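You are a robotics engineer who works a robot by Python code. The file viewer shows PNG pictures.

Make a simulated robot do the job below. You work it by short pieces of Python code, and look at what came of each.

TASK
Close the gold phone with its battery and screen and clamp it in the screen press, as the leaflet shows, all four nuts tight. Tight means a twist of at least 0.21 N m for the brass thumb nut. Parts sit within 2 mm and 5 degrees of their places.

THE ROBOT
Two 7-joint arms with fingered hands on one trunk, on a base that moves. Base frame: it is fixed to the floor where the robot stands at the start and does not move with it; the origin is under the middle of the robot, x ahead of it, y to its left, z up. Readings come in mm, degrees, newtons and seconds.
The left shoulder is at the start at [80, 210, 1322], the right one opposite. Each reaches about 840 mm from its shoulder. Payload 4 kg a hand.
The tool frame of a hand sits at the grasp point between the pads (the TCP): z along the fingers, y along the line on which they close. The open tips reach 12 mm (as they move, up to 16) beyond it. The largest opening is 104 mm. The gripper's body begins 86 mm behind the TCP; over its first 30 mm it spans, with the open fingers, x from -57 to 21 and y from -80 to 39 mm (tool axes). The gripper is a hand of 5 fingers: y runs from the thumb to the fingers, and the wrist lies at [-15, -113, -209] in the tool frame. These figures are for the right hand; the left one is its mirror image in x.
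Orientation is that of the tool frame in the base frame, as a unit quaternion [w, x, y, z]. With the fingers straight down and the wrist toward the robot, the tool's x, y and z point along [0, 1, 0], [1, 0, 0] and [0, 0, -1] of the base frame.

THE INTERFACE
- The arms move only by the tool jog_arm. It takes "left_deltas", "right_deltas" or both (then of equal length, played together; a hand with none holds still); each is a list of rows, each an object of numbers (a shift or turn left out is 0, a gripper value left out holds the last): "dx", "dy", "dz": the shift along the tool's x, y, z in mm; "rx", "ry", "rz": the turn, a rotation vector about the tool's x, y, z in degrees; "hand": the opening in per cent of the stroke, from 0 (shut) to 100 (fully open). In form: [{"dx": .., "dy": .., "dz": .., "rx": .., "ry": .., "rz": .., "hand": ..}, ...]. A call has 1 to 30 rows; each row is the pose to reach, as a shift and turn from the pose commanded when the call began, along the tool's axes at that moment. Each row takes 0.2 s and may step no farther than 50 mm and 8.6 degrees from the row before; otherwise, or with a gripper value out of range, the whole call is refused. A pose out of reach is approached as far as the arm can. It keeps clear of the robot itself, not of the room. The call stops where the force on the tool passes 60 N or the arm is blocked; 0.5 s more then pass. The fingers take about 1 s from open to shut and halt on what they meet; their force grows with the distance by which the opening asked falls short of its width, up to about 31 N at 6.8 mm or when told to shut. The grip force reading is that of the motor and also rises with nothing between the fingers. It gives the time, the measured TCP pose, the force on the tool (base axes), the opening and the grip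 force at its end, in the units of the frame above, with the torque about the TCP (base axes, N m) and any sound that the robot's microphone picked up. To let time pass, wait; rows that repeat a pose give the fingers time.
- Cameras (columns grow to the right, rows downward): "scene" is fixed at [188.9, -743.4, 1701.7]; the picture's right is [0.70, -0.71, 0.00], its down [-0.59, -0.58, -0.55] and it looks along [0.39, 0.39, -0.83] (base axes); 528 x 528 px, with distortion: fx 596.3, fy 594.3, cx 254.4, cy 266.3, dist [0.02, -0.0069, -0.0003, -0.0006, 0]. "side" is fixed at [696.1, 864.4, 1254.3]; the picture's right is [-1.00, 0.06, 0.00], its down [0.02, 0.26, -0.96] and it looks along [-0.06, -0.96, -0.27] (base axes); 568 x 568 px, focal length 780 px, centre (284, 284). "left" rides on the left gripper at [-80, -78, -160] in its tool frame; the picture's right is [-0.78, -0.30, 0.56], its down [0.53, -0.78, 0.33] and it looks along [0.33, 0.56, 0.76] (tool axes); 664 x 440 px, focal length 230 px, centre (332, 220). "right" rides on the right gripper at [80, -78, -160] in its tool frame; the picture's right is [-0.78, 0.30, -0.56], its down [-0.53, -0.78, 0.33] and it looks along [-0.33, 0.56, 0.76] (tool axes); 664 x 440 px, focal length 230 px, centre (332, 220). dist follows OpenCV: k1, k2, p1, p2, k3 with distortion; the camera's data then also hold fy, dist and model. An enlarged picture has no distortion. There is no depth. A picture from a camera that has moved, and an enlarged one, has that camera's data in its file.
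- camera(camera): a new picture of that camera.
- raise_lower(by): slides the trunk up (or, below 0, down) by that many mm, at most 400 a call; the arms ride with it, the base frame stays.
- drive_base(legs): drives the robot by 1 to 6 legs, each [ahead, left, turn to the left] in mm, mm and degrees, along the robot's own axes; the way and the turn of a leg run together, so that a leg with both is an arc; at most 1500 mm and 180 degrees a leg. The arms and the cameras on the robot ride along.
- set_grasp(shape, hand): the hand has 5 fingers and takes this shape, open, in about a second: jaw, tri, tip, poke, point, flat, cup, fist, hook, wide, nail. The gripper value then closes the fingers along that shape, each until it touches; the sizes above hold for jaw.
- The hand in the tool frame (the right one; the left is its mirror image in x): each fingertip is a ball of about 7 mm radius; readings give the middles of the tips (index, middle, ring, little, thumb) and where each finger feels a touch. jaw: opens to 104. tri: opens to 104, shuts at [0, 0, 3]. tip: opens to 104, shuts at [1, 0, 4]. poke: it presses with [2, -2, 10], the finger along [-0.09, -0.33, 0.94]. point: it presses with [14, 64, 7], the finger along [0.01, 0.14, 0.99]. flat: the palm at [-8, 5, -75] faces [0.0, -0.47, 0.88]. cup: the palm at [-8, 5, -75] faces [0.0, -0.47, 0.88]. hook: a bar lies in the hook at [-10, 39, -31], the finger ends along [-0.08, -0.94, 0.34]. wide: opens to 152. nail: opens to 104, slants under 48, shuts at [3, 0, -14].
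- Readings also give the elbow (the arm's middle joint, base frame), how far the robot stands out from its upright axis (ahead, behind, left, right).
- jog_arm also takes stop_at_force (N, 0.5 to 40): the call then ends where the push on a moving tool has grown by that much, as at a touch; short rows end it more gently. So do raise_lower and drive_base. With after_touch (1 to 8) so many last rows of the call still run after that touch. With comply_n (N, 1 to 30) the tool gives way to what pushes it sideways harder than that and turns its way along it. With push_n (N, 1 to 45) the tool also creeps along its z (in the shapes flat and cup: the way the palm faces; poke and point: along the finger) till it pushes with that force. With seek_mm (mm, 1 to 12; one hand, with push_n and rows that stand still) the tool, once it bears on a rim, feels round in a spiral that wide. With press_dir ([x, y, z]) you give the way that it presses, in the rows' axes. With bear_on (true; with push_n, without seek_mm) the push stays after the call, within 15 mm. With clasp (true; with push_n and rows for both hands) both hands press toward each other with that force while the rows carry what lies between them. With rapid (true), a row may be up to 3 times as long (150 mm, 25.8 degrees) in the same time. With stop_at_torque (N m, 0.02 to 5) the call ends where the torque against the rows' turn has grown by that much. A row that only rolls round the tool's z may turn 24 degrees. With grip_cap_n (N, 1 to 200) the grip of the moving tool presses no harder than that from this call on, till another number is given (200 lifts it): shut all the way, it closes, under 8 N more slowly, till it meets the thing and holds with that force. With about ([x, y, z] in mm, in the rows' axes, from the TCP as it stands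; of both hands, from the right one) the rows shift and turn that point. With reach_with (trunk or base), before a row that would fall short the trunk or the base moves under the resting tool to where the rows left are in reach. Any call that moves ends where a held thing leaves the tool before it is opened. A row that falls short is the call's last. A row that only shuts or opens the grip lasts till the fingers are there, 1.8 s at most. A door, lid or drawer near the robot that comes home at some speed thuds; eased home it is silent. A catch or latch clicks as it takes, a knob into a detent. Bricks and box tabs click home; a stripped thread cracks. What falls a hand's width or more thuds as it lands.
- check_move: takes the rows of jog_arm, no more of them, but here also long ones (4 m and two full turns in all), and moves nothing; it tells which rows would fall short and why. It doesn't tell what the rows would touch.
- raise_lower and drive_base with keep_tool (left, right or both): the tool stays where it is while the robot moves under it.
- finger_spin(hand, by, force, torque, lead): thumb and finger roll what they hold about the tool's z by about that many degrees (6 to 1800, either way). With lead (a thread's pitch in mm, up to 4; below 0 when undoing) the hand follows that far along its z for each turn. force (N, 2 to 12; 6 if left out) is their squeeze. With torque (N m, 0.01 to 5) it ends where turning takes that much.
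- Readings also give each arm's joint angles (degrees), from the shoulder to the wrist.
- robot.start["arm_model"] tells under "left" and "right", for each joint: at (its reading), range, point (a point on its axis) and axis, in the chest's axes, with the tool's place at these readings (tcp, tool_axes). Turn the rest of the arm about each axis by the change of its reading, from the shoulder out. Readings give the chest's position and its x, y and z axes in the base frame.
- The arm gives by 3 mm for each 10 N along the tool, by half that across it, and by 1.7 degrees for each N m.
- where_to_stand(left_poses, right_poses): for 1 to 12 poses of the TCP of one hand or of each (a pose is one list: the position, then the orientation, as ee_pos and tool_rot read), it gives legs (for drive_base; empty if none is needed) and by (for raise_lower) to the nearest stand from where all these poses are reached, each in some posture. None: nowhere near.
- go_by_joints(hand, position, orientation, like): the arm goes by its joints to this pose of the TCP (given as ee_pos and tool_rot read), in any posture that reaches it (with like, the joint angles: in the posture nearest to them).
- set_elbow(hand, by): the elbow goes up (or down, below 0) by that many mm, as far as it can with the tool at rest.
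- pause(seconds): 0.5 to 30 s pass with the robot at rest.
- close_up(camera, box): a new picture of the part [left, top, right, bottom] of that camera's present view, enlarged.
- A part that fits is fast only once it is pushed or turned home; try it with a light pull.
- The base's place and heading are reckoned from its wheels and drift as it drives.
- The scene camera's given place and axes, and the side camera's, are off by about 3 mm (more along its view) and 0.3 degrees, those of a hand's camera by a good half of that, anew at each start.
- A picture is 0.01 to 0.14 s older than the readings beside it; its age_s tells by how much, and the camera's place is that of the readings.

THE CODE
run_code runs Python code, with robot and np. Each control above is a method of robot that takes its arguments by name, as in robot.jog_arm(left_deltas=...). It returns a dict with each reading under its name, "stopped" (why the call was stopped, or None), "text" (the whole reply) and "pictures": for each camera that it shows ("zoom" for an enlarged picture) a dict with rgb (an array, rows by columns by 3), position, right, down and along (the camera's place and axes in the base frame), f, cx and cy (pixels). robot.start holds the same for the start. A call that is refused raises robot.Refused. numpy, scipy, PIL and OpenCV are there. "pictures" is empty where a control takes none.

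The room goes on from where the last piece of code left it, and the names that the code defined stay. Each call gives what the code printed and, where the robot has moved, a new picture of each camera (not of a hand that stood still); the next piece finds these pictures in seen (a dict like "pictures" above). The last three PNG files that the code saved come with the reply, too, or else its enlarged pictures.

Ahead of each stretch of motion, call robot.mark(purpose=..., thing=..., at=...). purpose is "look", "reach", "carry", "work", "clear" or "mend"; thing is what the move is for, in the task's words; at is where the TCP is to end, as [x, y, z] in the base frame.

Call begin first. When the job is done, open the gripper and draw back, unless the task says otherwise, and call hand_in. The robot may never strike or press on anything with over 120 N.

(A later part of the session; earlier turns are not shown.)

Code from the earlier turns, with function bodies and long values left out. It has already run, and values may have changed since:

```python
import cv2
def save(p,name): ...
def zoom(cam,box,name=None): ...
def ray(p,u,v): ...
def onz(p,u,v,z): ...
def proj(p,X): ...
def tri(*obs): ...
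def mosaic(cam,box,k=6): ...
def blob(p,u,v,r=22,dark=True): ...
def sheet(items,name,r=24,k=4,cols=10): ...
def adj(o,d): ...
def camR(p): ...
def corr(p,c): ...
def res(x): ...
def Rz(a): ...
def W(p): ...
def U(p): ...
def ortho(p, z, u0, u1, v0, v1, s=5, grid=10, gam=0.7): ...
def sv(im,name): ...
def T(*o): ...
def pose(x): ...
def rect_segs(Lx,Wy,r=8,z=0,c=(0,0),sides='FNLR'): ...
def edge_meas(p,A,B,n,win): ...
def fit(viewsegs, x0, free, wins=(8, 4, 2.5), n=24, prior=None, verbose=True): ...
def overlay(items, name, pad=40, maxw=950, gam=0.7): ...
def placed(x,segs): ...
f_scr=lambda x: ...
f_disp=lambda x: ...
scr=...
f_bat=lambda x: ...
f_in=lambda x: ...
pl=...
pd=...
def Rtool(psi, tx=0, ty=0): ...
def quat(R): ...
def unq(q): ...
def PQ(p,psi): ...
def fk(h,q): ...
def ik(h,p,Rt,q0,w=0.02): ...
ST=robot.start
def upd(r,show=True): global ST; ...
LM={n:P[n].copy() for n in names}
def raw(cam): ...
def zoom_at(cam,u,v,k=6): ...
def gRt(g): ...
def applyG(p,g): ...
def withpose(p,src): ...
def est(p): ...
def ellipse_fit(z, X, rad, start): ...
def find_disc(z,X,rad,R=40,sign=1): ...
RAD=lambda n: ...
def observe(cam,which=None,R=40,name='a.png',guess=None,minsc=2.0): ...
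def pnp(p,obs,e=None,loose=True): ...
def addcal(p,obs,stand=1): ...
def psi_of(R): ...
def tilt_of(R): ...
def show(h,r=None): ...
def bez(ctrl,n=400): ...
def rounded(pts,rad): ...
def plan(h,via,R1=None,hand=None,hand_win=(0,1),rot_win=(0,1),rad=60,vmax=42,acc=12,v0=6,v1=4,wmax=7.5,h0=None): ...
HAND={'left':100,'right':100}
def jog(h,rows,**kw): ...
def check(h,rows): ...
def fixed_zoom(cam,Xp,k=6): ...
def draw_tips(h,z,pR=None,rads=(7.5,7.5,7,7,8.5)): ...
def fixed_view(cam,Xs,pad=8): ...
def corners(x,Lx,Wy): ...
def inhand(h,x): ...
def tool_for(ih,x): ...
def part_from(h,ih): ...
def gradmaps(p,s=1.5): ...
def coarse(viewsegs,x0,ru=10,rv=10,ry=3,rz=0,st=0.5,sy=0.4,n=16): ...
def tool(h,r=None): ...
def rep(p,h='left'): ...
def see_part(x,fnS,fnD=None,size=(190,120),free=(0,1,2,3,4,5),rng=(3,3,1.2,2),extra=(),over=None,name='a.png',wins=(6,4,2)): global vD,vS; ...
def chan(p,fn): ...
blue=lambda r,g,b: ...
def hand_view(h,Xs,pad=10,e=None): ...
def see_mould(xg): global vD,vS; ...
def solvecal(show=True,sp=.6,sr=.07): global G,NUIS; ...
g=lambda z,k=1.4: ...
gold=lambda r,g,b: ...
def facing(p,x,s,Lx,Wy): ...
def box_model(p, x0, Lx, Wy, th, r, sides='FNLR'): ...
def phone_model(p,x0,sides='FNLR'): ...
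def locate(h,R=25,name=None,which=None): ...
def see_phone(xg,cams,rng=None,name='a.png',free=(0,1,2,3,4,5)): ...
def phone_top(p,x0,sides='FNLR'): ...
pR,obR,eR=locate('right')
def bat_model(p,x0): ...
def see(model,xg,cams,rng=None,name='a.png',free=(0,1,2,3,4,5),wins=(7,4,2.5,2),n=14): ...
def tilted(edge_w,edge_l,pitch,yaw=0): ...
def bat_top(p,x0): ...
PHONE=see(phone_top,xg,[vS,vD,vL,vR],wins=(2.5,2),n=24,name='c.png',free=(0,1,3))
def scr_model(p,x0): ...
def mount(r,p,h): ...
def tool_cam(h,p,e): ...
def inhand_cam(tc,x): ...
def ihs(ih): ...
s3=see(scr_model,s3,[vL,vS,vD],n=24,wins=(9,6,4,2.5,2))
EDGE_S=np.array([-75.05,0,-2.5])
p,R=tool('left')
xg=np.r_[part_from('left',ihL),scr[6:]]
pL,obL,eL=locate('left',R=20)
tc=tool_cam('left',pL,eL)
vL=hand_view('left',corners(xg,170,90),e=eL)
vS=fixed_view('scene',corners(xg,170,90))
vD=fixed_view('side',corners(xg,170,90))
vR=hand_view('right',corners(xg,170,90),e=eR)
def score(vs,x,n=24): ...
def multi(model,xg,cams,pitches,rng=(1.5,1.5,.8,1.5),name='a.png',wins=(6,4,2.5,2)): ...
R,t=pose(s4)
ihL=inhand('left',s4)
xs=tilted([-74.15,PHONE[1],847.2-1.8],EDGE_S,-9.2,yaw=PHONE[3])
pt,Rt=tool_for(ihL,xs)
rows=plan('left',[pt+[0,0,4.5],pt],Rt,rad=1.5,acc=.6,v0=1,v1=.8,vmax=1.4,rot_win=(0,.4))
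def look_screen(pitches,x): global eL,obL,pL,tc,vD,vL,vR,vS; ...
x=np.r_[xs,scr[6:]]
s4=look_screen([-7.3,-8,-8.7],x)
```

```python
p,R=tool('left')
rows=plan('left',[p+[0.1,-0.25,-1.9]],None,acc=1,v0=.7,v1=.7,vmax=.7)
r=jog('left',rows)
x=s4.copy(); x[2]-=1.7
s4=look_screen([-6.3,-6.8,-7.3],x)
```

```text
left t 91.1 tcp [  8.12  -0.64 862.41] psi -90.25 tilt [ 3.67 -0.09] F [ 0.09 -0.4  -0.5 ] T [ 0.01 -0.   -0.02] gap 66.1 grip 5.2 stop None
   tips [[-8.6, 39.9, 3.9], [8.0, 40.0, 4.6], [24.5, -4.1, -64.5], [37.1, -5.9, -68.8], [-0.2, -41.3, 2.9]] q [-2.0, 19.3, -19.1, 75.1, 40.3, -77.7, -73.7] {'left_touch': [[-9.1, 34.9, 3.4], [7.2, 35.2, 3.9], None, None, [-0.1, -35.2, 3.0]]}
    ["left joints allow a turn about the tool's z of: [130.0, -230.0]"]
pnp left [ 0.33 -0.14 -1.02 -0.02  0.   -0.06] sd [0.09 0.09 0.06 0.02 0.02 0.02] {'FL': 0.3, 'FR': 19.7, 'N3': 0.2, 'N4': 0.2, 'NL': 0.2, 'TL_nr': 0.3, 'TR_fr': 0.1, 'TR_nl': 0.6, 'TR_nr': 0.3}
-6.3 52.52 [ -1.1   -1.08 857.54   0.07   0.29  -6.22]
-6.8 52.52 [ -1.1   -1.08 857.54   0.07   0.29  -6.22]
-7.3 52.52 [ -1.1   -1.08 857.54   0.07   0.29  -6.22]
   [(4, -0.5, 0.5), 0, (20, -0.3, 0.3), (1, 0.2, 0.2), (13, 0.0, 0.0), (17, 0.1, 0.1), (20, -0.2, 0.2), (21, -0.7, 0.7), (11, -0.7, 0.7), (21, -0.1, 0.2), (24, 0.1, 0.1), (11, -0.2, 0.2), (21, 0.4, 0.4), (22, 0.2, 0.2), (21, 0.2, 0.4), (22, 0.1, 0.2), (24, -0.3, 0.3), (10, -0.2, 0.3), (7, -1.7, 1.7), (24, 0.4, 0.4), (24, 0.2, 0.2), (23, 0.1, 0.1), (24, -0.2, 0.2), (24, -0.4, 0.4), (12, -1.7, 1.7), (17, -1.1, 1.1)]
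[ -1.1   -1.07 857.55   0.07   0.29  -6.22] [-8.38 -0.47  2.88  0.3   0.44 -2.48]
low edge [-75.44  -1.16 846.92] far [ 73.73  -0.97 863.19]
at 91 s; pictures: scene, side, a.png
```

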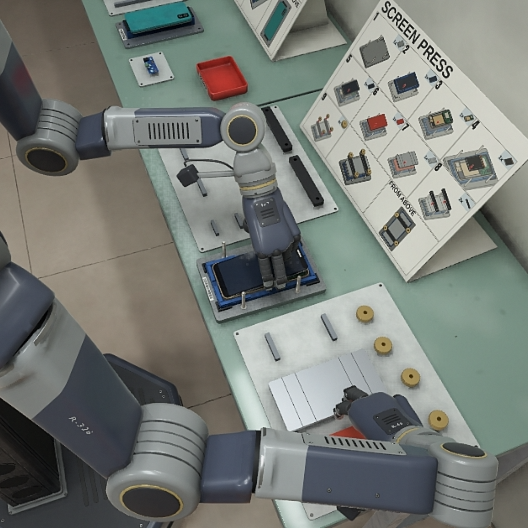

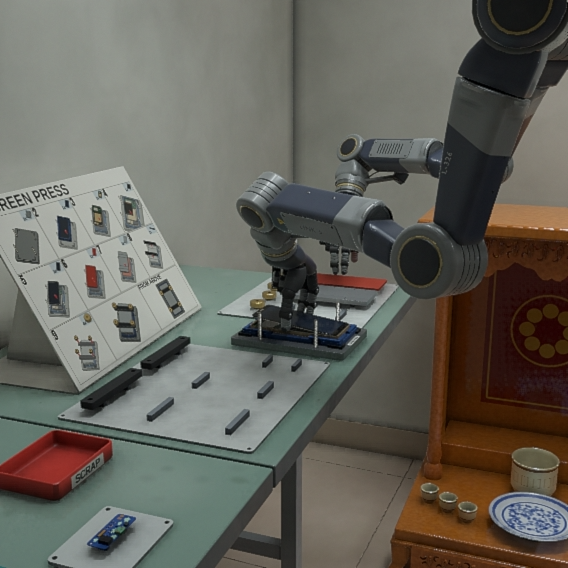

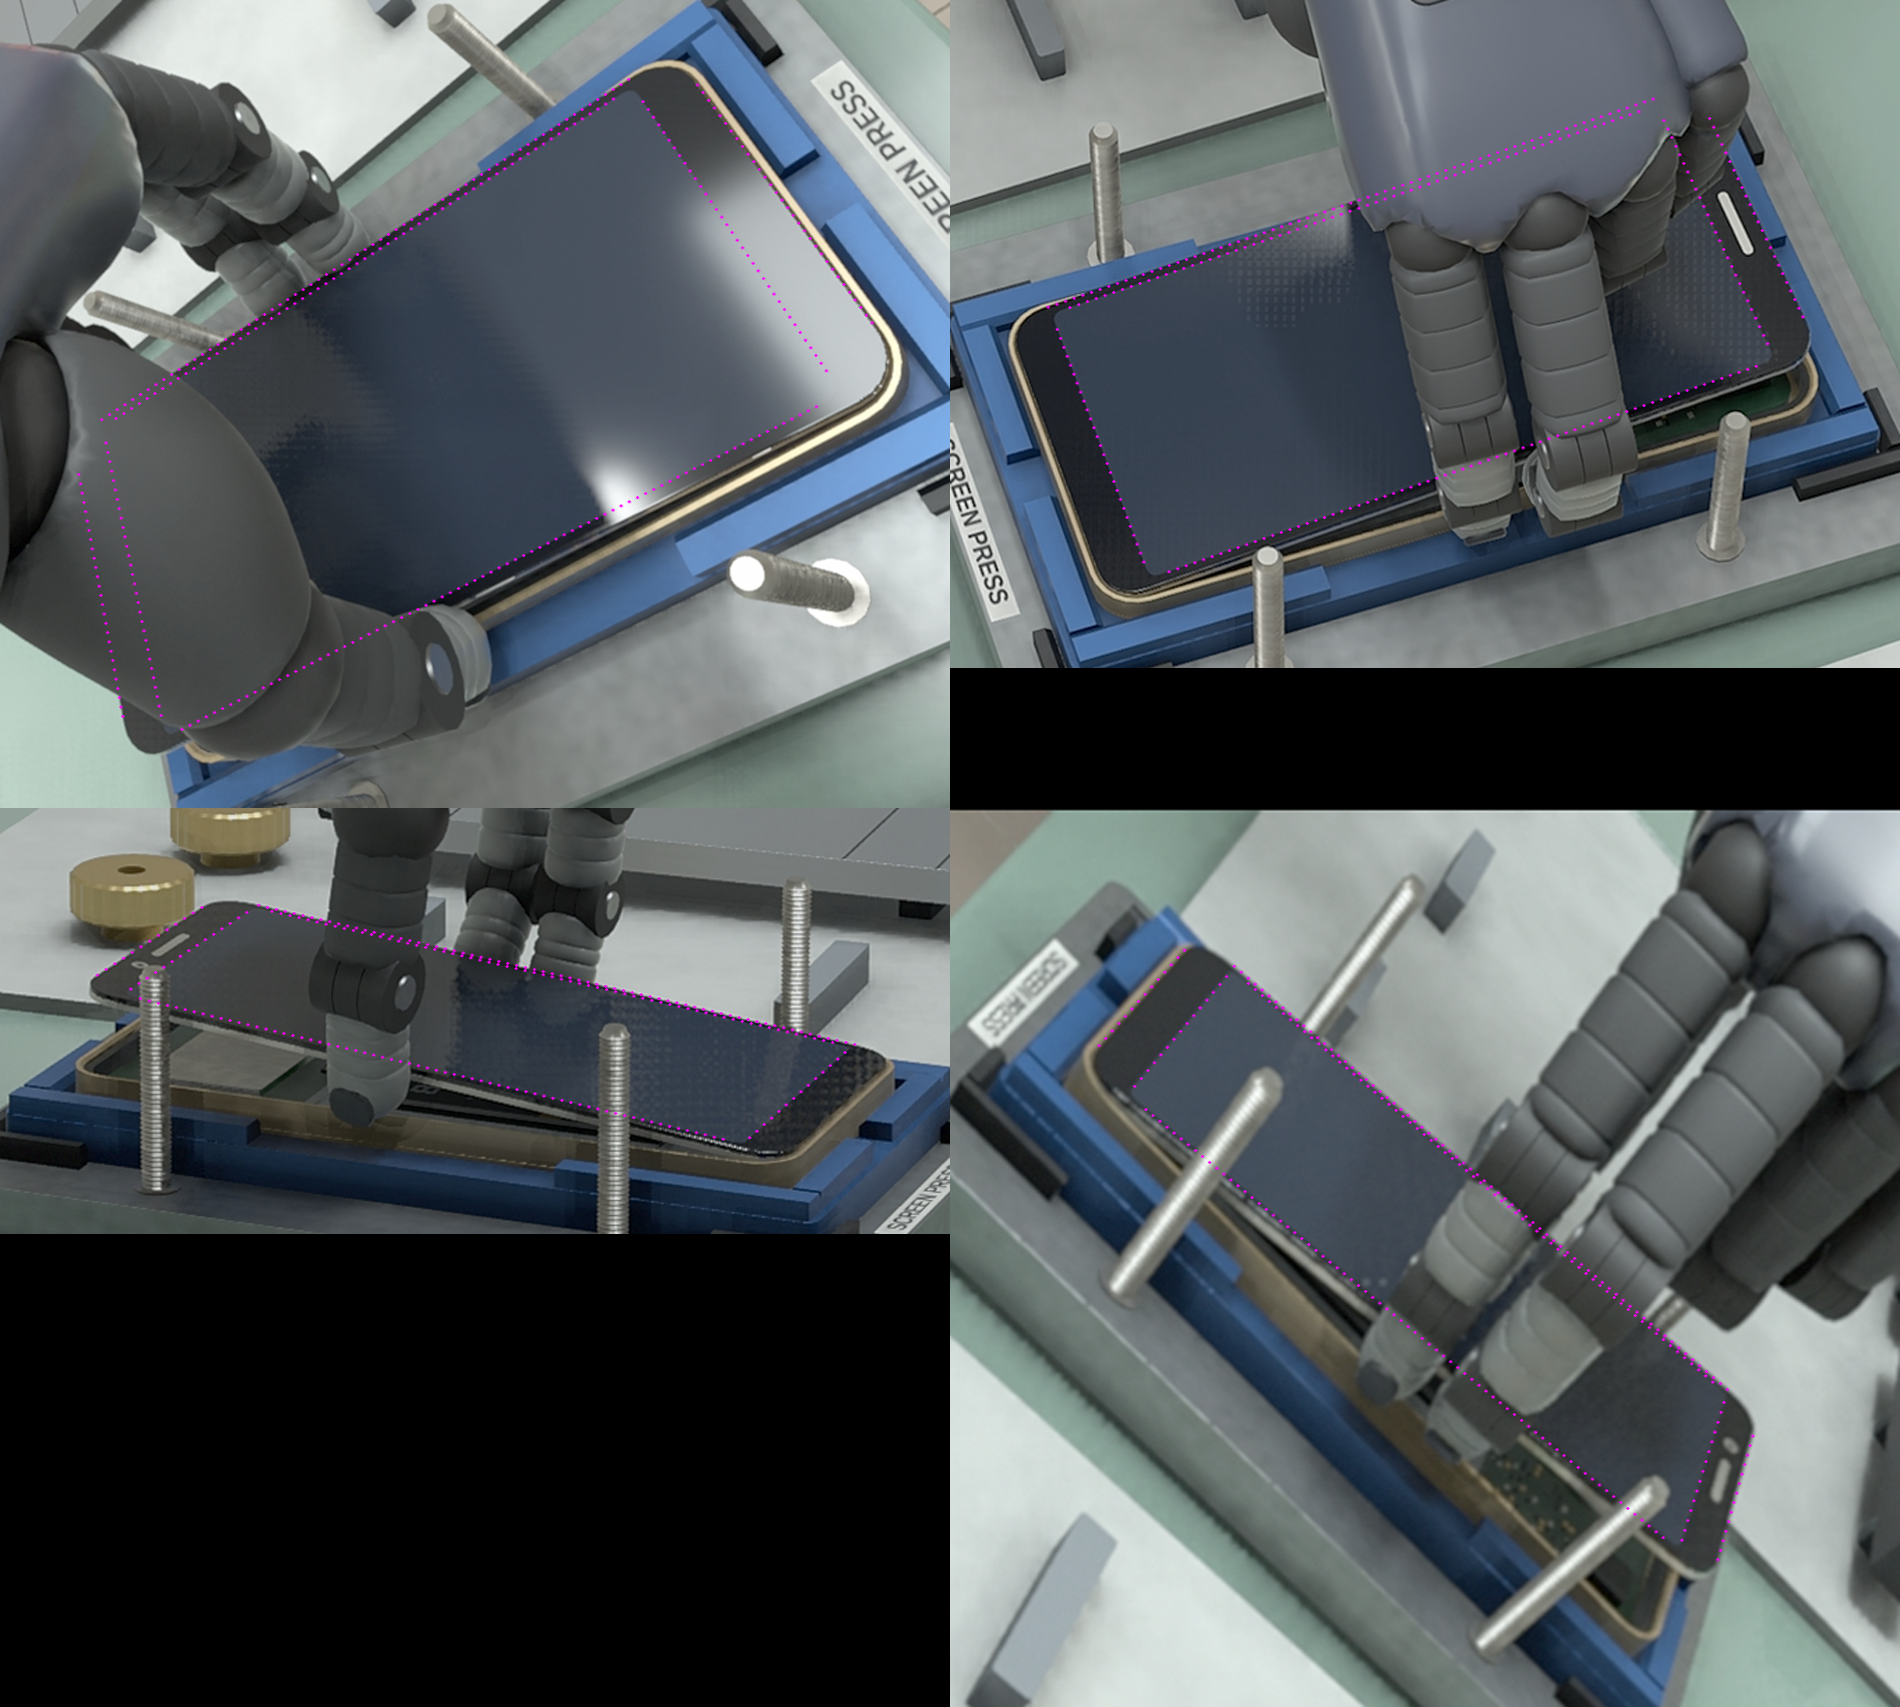

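```python
r=jog('left',[{'hand':80}])
x=np.r_[-0.2,-1,849.4,0,0,0,scr[6:]]
s4=look_screen([0,-0.6],x)
```

```text
left t 92.6 tcp [  8.53  -0.55 862.71] psi -90.25 tilt [ 3.8  -0.18] F [ 0.04 -0.31 -0.4 ] T [0.02 0.03 0.01] gap 82.9 grip 0.0 stop None
   tips [[-9.7, 49.0, 3.4], [8.4, 49.0, 3.8], [24.8, -8.1, -57.3], [35.7, -9.1, -62.9], [0.2, -50.0, 2.8]] q [-2.0, 19.3, -19.1, 75.1, 40.3, -77.7, -73.7] {}
    ["left joints allow a turn about the tool's z of: [130.0, -230.0]"]
pnp left [ 0.27 -0.09 -1.   -0.02  0.   -0.07] sd [0.09 0.09 0.06 0.02 0.02 0.02] {'FL': 0.3, 'N3': 0.3, 'N4': 0.2, 'NL': 0.2, 'TL_nr': 0.3, 'TR_fr': 0.1, 'TR_nl': 0.6, 'TR_nr': 0.3}
0 50.98 [ -0.39  -1.09 849.44   0.07  -0.02   0.01]
-0.6 50.98 [ -0.39  -1.09 849.44   0.07  -0.02   0.01]
   [0, (21, -0.4, 0.4), 0, (24, -0.0, 0.0), (16, -0.0, 0.1), (21, -0.0, 0.1), (21, -0.6, 0.6), (13, -1.4, 1.4), (18, -0.1, 0.1), (24, 0.1, 0.1), (15, -0.1, 0.1), (18, 0.2, 0.2), (21, 0.3, 0.3), (20, 0.6, 0.6), (21, 0.2, 0.2), (24, -0.3, 0.3), (8, -0.1, 0.2), (16, -1.5, 1.5), (24, -0.1, 0.1), (24, 0.2, 0.2), (20, 0.2, 0.3), (17, 0.0, 0.1), (24, -0.3, 0.3), (18, -1.6, 1.6), (19, -0.8, 0.8)]
[ -0.39  -1.09 849.44   0.07  -0.02   0.01] [-8.61 -0.33 11.25  0.23  0.14  3.78]
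low edge [-75.44  -1.18 846.95] far [ 74.61  -1.   846.92]
at 93 s; pictures: scene, left, side, a.png
```

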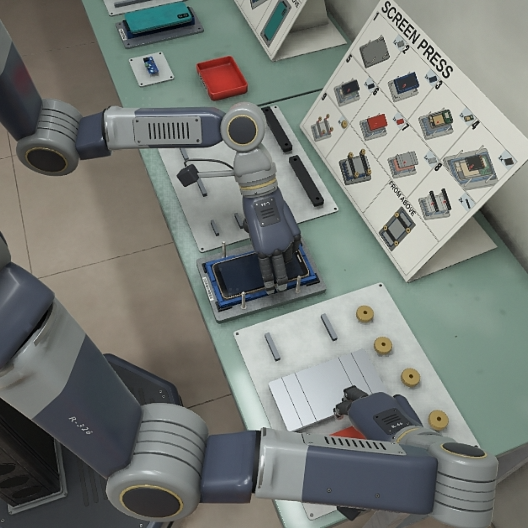

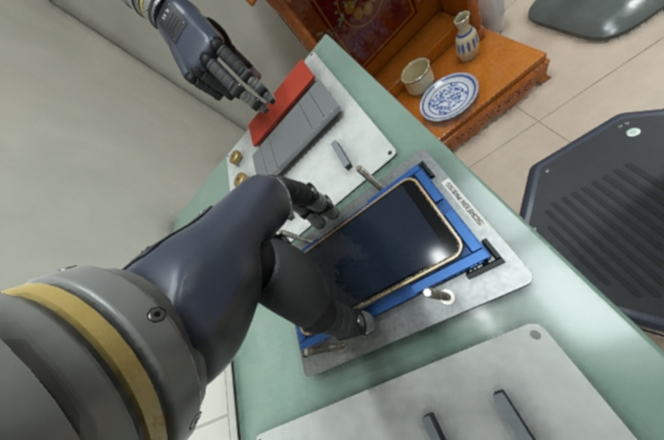

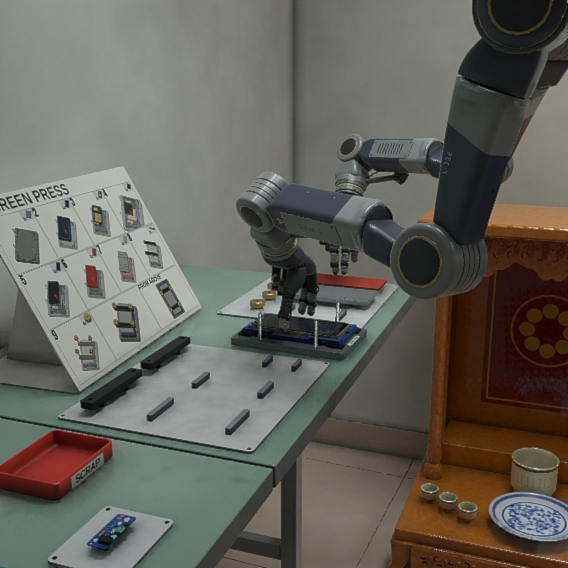

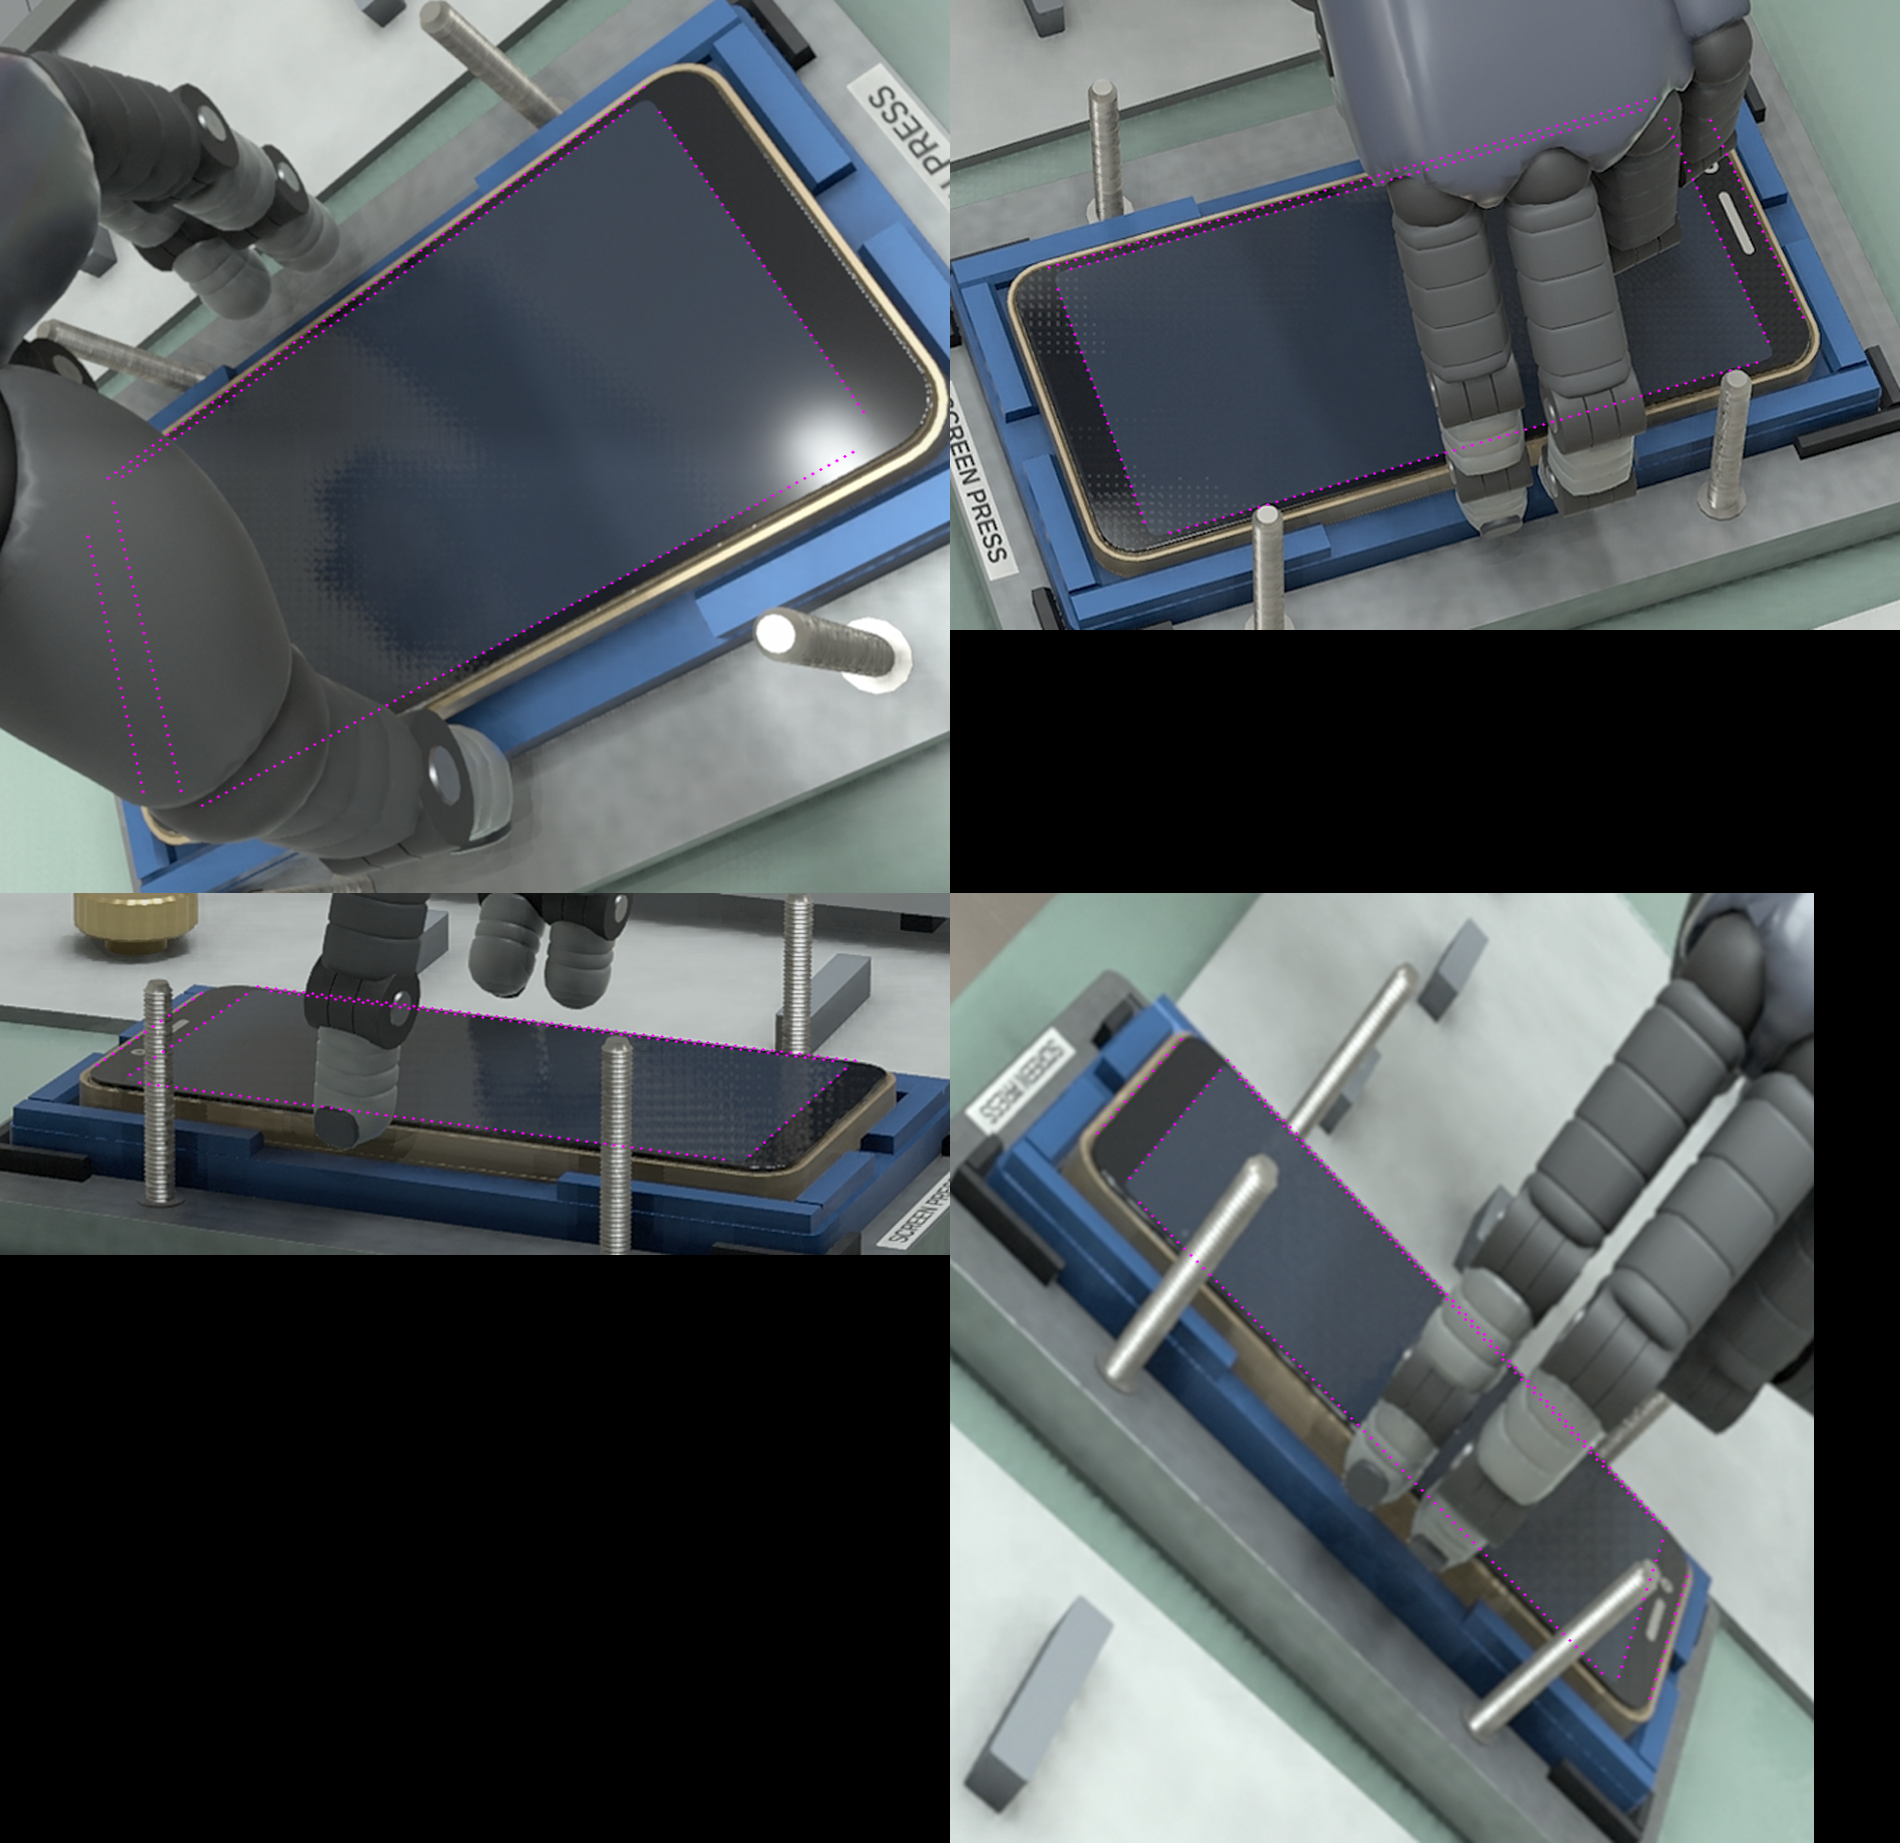

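```python
SCREEN=s4.copy(); addcal(pL,obL)
p,R=tool('left')
robot.mark(purpose='clear',thing='screen',at=rep([45,185,925]))
rows=plan('left',[[p[0],p[1],925],[45,185,925]],Rtool(-85),rad=32,acc=7,v0=3,hand=40,hand_win=(.3,1),rot_win=(.2,1))
r=jog('left',rows)
pL,obL,eL=locate('left',R=20)
robot.mark(purpose='reach',thing='red pad of the screen press',at=rep([30.5,-336.1,838.3],'right'))
tcR=tool_cam('right',pR,eR); print('right by camera',tcR[0],psi_of(tcR[1]),tilt_of(tcR[1])); show('right')
d=tool('right')[0]-tcR[0]
rows=plan('right',[np.array([30.5,-336.3,852])+d,np.array([30.5,-336.3,838.3])+d],Rtool(92.13,tx=-.7),acc=3,v0=3,v1=1.5,rad=10,rot_win=(0,.6))
rows.append({**rows[-1]})
r=jog('right',rows)
pR,obR,eR=locate('right',R=15); tcR=tool_cam('right',pR,eR); print('right by camera',tcR[0],psi_of(tcR[1]),tilt_of(tcR[1]))
print([ (tcR[0]+tcR[1]@np.array(t)).round(1) for t in np.array(ST['right_fingertips'])[[0,1,4]]])
sv(draw_tips('right',fixed_zoom('side',tcR[0]),tcR,rads=(7,7,7,7,8)),'b.png')
```

```text
left t 95.4 tcp [ 45.09 186.27 924.51] psi -85.19 tilt [0.16 0.28] F [-0.67  0.    0.1 ] T [-0.   -0.01  0.02] gap 40.9 grip 0.0 stop None
   tips [[-9.3, 27.6, 3.5], [7.7, 27.4, 4.1], [25.2, -7.2, -54.6], [35.3, -8.7, -61.6], [0.3, -29.3, 3.3]] q [18.5, 27.5, -9.9, 75.9, 42.5, -102.3, -85.1] {}
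    ["left joints allow a turn about the tool's z of: [120.0, -270.0]"]
pnp left [-0.02 -0.52 -1.27  0.02 -0.07  0.07] sd [0.15 0.13 0.08 0.02 0.03 0.02] {'B1b': 0.2, 'B2a': 0.2, 'FL': 0.2, 'FR': 13.0, 'N1': 0.2, 'N2': 0.1, 'N3': 0.0, 'N4': 0.1, 'NL': 0.1, 'TL_nr': 0.3, 'TR_fl': 30.9, 'TR_fr': 0.1, 'TR_nl': 0.4, 'TR_nr': 0.2}
right by camera [  29.89 -337.09  875.27] 92.04392467278367 [-0.15  0.09]
right t 95.4 tcp [  30.21 -336.02  875.31] psi 92.01 tilt [-0.14  0.08] F [-0.58 -0.18 -0.1 ] T [0.01 0.02 0.03] gap 87.4 grip 0.0 stop None
   tips [[8.7, 52.2, 3.9], [-7.5, 52.0, 3.8], [-25.2, -7.2, -55.9], [-36.2, -9.0, -61.6], [-0.1, -52.8, 3.2]] q [43.1, 39.9, -25.5, 49.9, 49.7, -102.9, -113.0] {}
right t 97.4 tcp [  31.95 -336.16  837.21] psi 92.00 tilt [-0.2   0.78] F [-0.1  -1.83  0.9 ] T [ 0.05 -0.02  0.  ] gap 86.8 grip 0.1 stop None
   tips [[8.7, 52.2, 3.9], [-8.4, 51.5, 4.3], [-25.2, -7.2, -55.9], [-36.2, -9.0, -61.6], [-0.1, -52.8, 3.2]] q [41.7, 40.3, -25.3, 41.6, 49.6, -97.4, -118.1] {'right_touch': [None, [-8.8, 63.7, -3.1], None, None, None]}
    ["right joints allow a turn about the tool's z of: [280.0, -70.0]"]
pnp right [-0.4   0.82 -1.72  0.04  0.12 -0.05] sd [0.2  0.09 0.1  0.02 0.03 0.02] {'B1a': 1.6, 'B1b': 0.2, 'B2a': 0.1, 'B2b': 0.2, 'FL': 9.0, 'FR': 11.3, 'N1': 0.3, 'NL': 10.4, 'NR': 22.2, 'TL_fr': 0.1, 'TL_nr': 23.9, 'TR_fl': 0.1, 'TR_fr': 0.2, 'TR_nl': 0.5, 'TR_nr': 0.2}
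right by camera [  30.36 -336.82  838.16] 92.03913255243744 [-0.04  0.75]
[array([  19.8, -284.9,  835. ]), array([  36.9, -285. ,  834.5]), array([  32.3, -389.5,  834.3])]
at 97 s; pictures: scene, right, left, side, b.png
```

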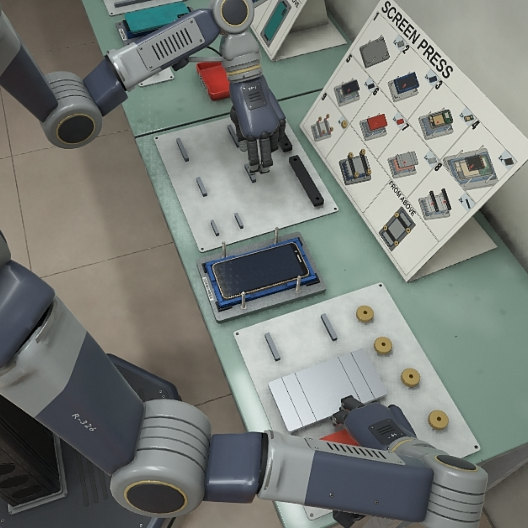

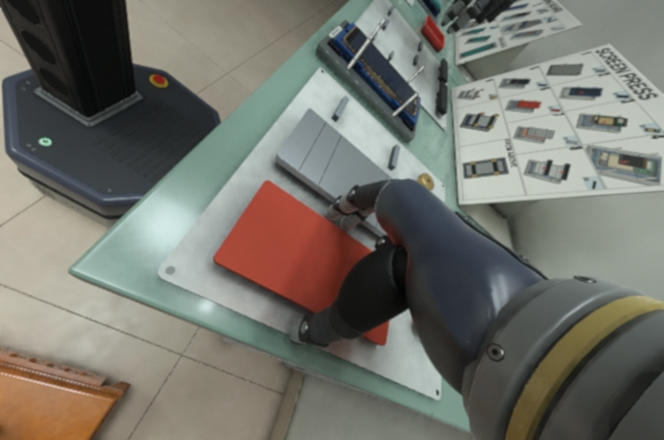

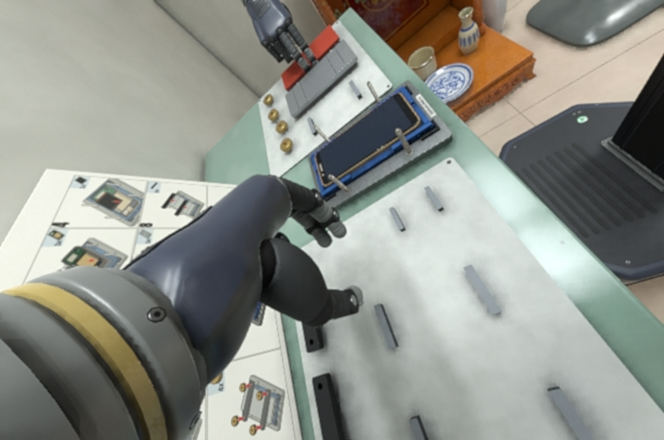

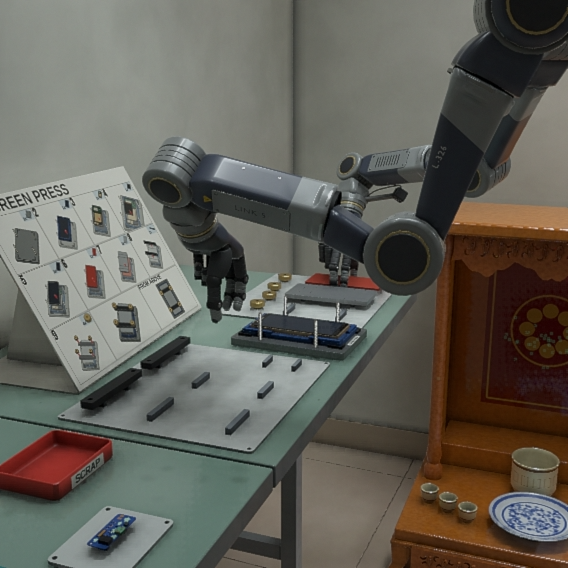

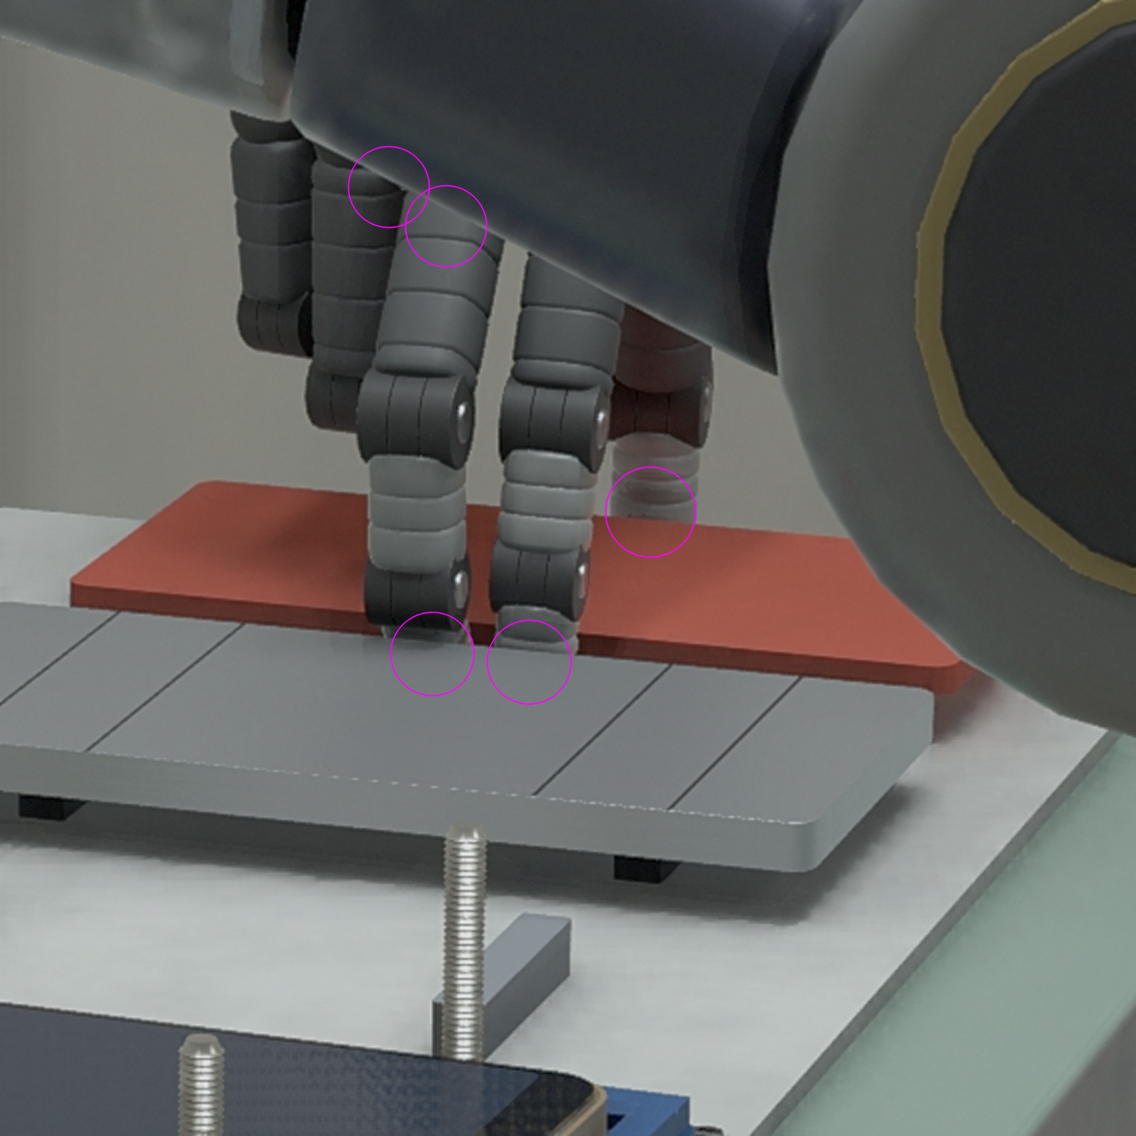

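```python
print(ST.keys())
show('right'); show('left')
print(LM.keys() if isinstance(LM,dict) else LM)
print(HAND)
```

```text
dict_keys(['stopped', 'text', 'time_s', 'left_ee_pos', 'left_tool_rot', 'left_force', 'left_wrist_torque', 'left_finger_gap', 'left_grasp_force', 'left_shape', 'left_fingertips', 'left_joint angles', 'left_elbow', 'right_ee_pos', 'right_tool_rot', 'right_force', 'right_wrist_torque', 'right_finger_gap', 'right_grasp_force', 'right_shape', 'right_fingertips', 'right_touch', 'right_joint angles', 'right_elbow', "right joints allow a turn about the tool's z of", 'trunk travel left (down, up)', 'robot x, y, heading', 'stands out', 'chest position', 'chest axes', 'pictures'])
right t 97.4 tcp [  31.95 -336.16  837.21] psi 92.00 tilt [-0.2   0.78] F [-0.1  -1.83  0.9 ] T [ 0.05 -0.02  0.  ] gap 86.8 grip 0.1 stop None
   tips [[8.7, 52.2, 3.9], [-8.4, 51.5, 4.3], [-25.2, -7.2, -55.9], [-36.2, -9.0, -61.6], [-0.1, -52.8, 3.2]] q [41.7, 40.3, -25.3, 41.6, 49.6, -97.4, -118.1] {'right_touch': [None, [-8.8, 63.7, -3.1], None, None, None]}
left t 97.4 tcp [ 45.04 185.91 924.41] psi -85.19 tilt [0.16 0.28] F [ 0.18  0.31 -0.2 ] T [-0.01  0.02 -0.01] gap 42.0 grip 0.0 stop None
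   tips [[-9.3, 27.6, 3.5], [8.3, 27.9, 4.1], [25.2, -7.2, -54.6], [35.9, -8.1, -61.1], [0.3, -29.3, 3.3]] q [18.5, 27.5, -9.9, 75.9, 42.5, -102.2, -85.1] {}
dict_keys(['B1a', 'B1b', 'B2a', 'B2b', 'FL', 'FR', 'N1', 'N2', 'N3', 'N4', 'NL', 'NR', 'TL_fl', 'TL_fr', 'TL_nl', 'TL_nr', 'TR_fl', 'TR_fr', 'TR_nl', 'TR_nr'])
{'left': 40.0, 'right': 86}
at 97 s; pictures: none, as the robot has not moved
```

```python
print(rep(np.array([30.4,-336.8,838.2]),'right'))
robot.mark(purpose='reach',thing='red pad',at=rep(np.array([30.4,-336.8,838.2]),'right'))
rows=[{'hand':70}]+[{'hand':66}]*1
r=jog('right',[{'hand':64},{'hand':64},{'hand':64}],grip_cap_n=7)
print(r['text'][:1500])
```

```text
[478.7, -679.7, 837.7]
right t 98.5 tcp [  32.22 -335.8   836.81] psi 92.00 tilt [-0.17  0.67] F [-0.9  -0.67  0.1 ] T [0.   0.   0.01] gap 72.9 grip 6.6 stop None
   tips [[9.7, 44.2, 4.0], [-9.2, 43.7, 3.6], [-24.6, -7.0, -61.4], [-36.1, -7.4, -68.1], [0.9, -42.9, 2.9]] q [41.7, 40.2, -25.4, 41.7, 49.6, -97.3, -118.1] {'right_touch': [[10.1, 39.0, 4.5], [-9.1, 39.7, 4.7], None, None, [0.1, -36.8, 2.7]]}
    ["right joints allow a turn about the tool's z of: [280.0, -70.0]"]
time_s: 98.5
left_ee_pos: [722.3, -217.9, 923.9]
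left_tool_rot: [-0.002, 0.983, -0.186, 0.002]
left_force: [1.2, -0.6, -0.1]
left_mean force: [-0.01, 0.02, 0.2]
left_wrist_torque: [-0.01, 0.02, -0.05]
left_finger_gap: 42.0
left_grasp_force: 0.0
left_shape: tri
left_fingertips: [[-9.3, 27.6, 3.5], [8.3, 27.9, 4.1], [25.2, -7.2, -54.6], [35.9, -8.1, -61.1], [0.3, -29.3, 3.3]]
left_joint angles: [18.5, 27.5, -9.9, 75.9, 42.5, -102.2, -85.1]
left_elbow: [499.6, -26.1, 1047.8]
right_ee_pos: [480.8, -679.6, 836.3]
right_tool_rot: [0.0, 0.21, 0.978, 0.006]
right_force: [-1.1, -0.2, 0.1]
right_mean force: [0.07, -0.36, 0.36]
right_wrist_torque: [0.0, 0.0, 0.01]
right_finger_gap: 72.9
right_grasp_force: 6.6
right_shape: tri
right_fingertips: [[9.7, 44.2, 4.0], [-9.2, 43.7, 3.6], [-24.6, -7.0, -61.4], [-36.1, -7.4, -68.1], [0.9, -42.9, 2.9]]
right_touch: [[10.1, 39.0, 4.5], [-9.1, 39.7, 4.7], -, -, [0.1, -36.8, 2.7]]
right_joint angles: [41.7, 40.2, -25.4, 41.7, 49.6, -97.3, -118.1]
right_elbow: [253.5, -559.9, 1083.7]
right joints allow a turn about the tool's z of: [280.0, -70.0]
trunk travel left (down, up): [-697.0, 143.0]
robot x, y, heading: [216.8, -164.1, -26.5]
stands out: [541.0, 270.0, 343.0, 515.0]
chest position: [216.9, -169.5, 1323.5]
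chest axes: [[0.8954, -0.4452, -0.0026], [0.4452, 0.8954, 0.0005], [0.0021, -0.0016, 1.0]]
at 99 s; pictures: scene, right, side
```

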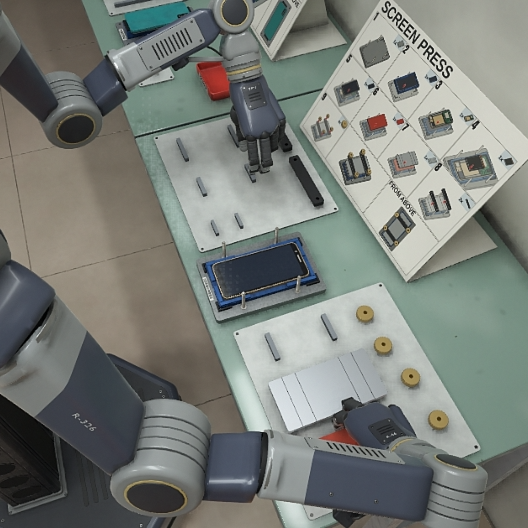

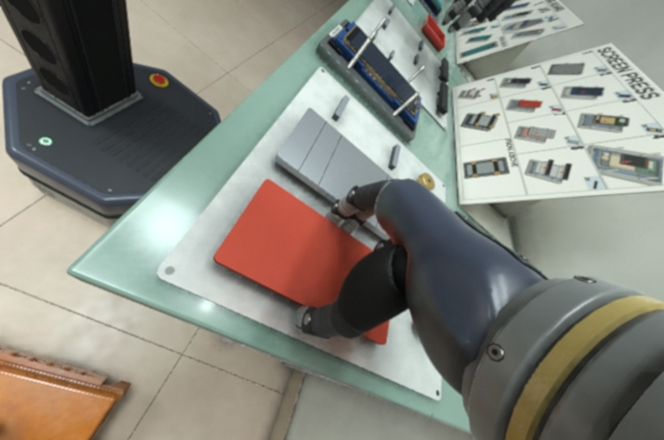

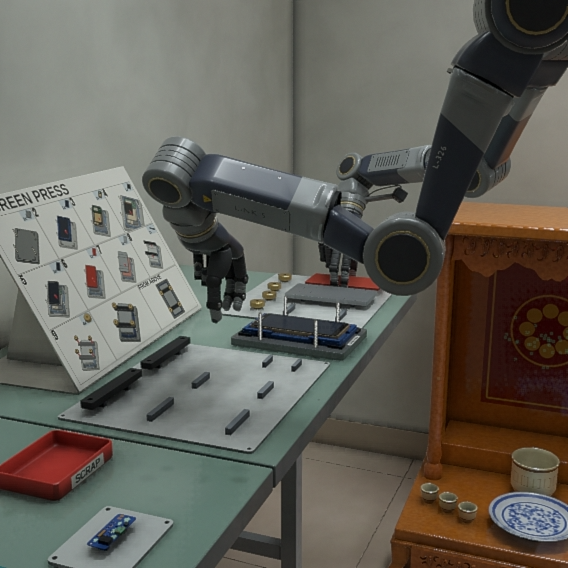

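```python
p,obs,e=locate('right')
eR=e
print(len(obs), e)
tc=tool_cam('right',p,e); print(tc[0], psi_of(tc[1]), tilt_of(tc[1]))
print(pd,pl)
z=hand_view('right',corners(np.array(list(pd[:4])+[0,0]),156.8,76),e=eR)
sv(z['rgb'],'a.png')
```

```text
pnp right [-0.    1.19 -1.24  0.05  0.08 -0.1 ] sd [0.19 0.09 0.1  0.02 0.03 0.02] {'B1a': 1.8, 'B1b': 0.3, 'B2a': 0.1, 'B2b': 0.3, 'FL': 9.1, 'FR': 11.3, 'N1': 0.2, 'NL': 10.8, 'NR': 22.2, 'TL_fr': 0.3, 'TL_nr': 29.9, 'TR_fl': 0.2, 'TR_fr': 0.2, 'TR_nl': 0.5, 'TR_nr': 0.2}
10 {'position': array([ 368.36, -714.47,  996.18]), 'right': array([ 0.83, -0.05,  0.56]), 'down': array([ 0.17, -0.93, -0.34]), 'along': array([ 0.53,  0.38, -0.76]), 'f': 230.5, 'cx': 332.0, 'cy': 220.0, 'age_s': 0.044, 'rgb': array([[[ 52,  51,  46],
        [ 45,  43,  40],
        [ 39,  37,  35],
        ...,
        [125, 133, 125],
        [125, 133, 125],
        [125, 133, 125]],

       [[ 53,  52,  48],
        [ 49,  47,  44],
        [ 41,  39,  36],
        ...,
        [125, 132, 125],
        [125, 132, 125],
        [125, 133, 125]],

       [[ 53,  51,  47],
        [ 52,  50,  47],
        [ 46,  44,  41],
        ...,
        [127, 134, 126],
        [126, 133, 125],
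        [125, 133, 125]],

       ...,

       [[119,  78,  47],
        [121,  80,  48],
        [122,  81,  49],
        ...,
        [ 63,  65,  61],
        [ 65,  66,  62],
        [ 64,  65,  62]],

       [[122,  80,  47],
        [124,  82,  48],
        [126,  83,  49],
        ...,
        [ 63,  64,  61],
        [ 64,  64,  61],
        [ 63,  64,  60]],

       [[125,  82,  47],
        [128,  84,  49],
        [128,  84,  50],
        ...,
        [ 62,  63,  60],
        [ 64,  64,  61],
        [ 65,  65,  61]]], shape=(440, 664, 3), dtype=uint8), 'cam': 'right'}
[  30.55 -336.42  837.68] 92.04966914930243 [-0.04  0.61]
[  30.54 -336.11  837.02    2.13    0.      0.    156.81   76.05] [  27.12 -233.11  840.03    2.13    0.      0.    163.84   81.84]
at 99 s; pictures: a.png
```

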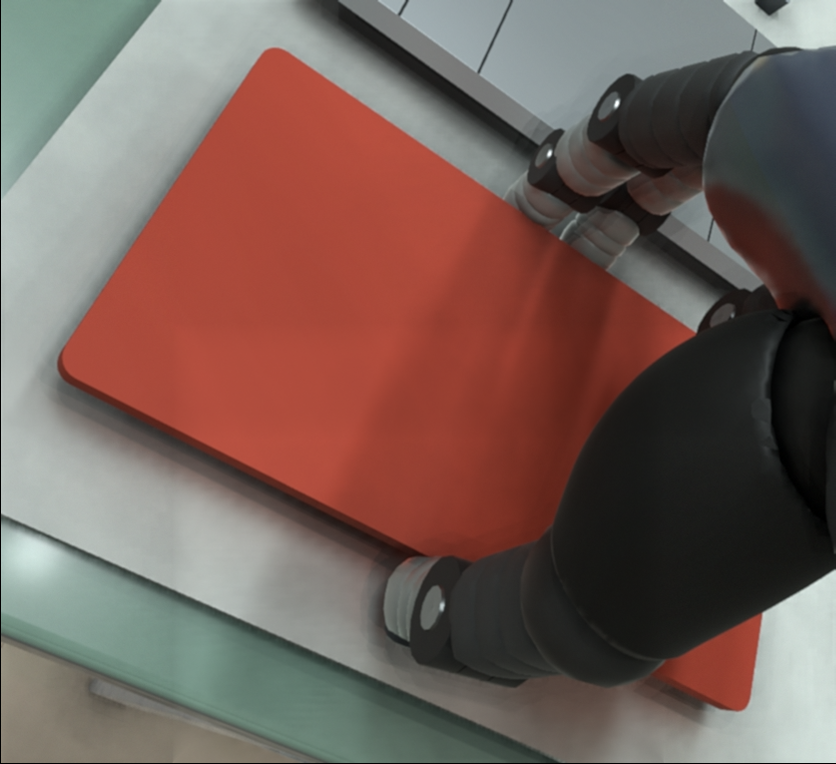

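```python
red=lambda r,g,b:(r-g)/(r+g+20)*2
padm=lambda p,x0:box_model(p,x0,156.8,76.05,4,8)
zr=chan(z,red)
pd1=see(padm,pd[:6],[zr],free=(0,1,3))
tcp_pad=tc
ih_pad=inhand_cam(tc,pd1); print(ih_pad[0])
```

```text
   [(1, -0.5, 0.5), (14, -0.0, 0.1), (11, -0.8, 0.8), (8, -0.9, 0.9)]
[  30.54 -336.11  837.02    2.13    0.      0.  ] [  31.24 -335.36  837.02    2.17    0.      0.  ]
[-0.72  1.02  0.66]
at 99 s; pictures: a.png
```

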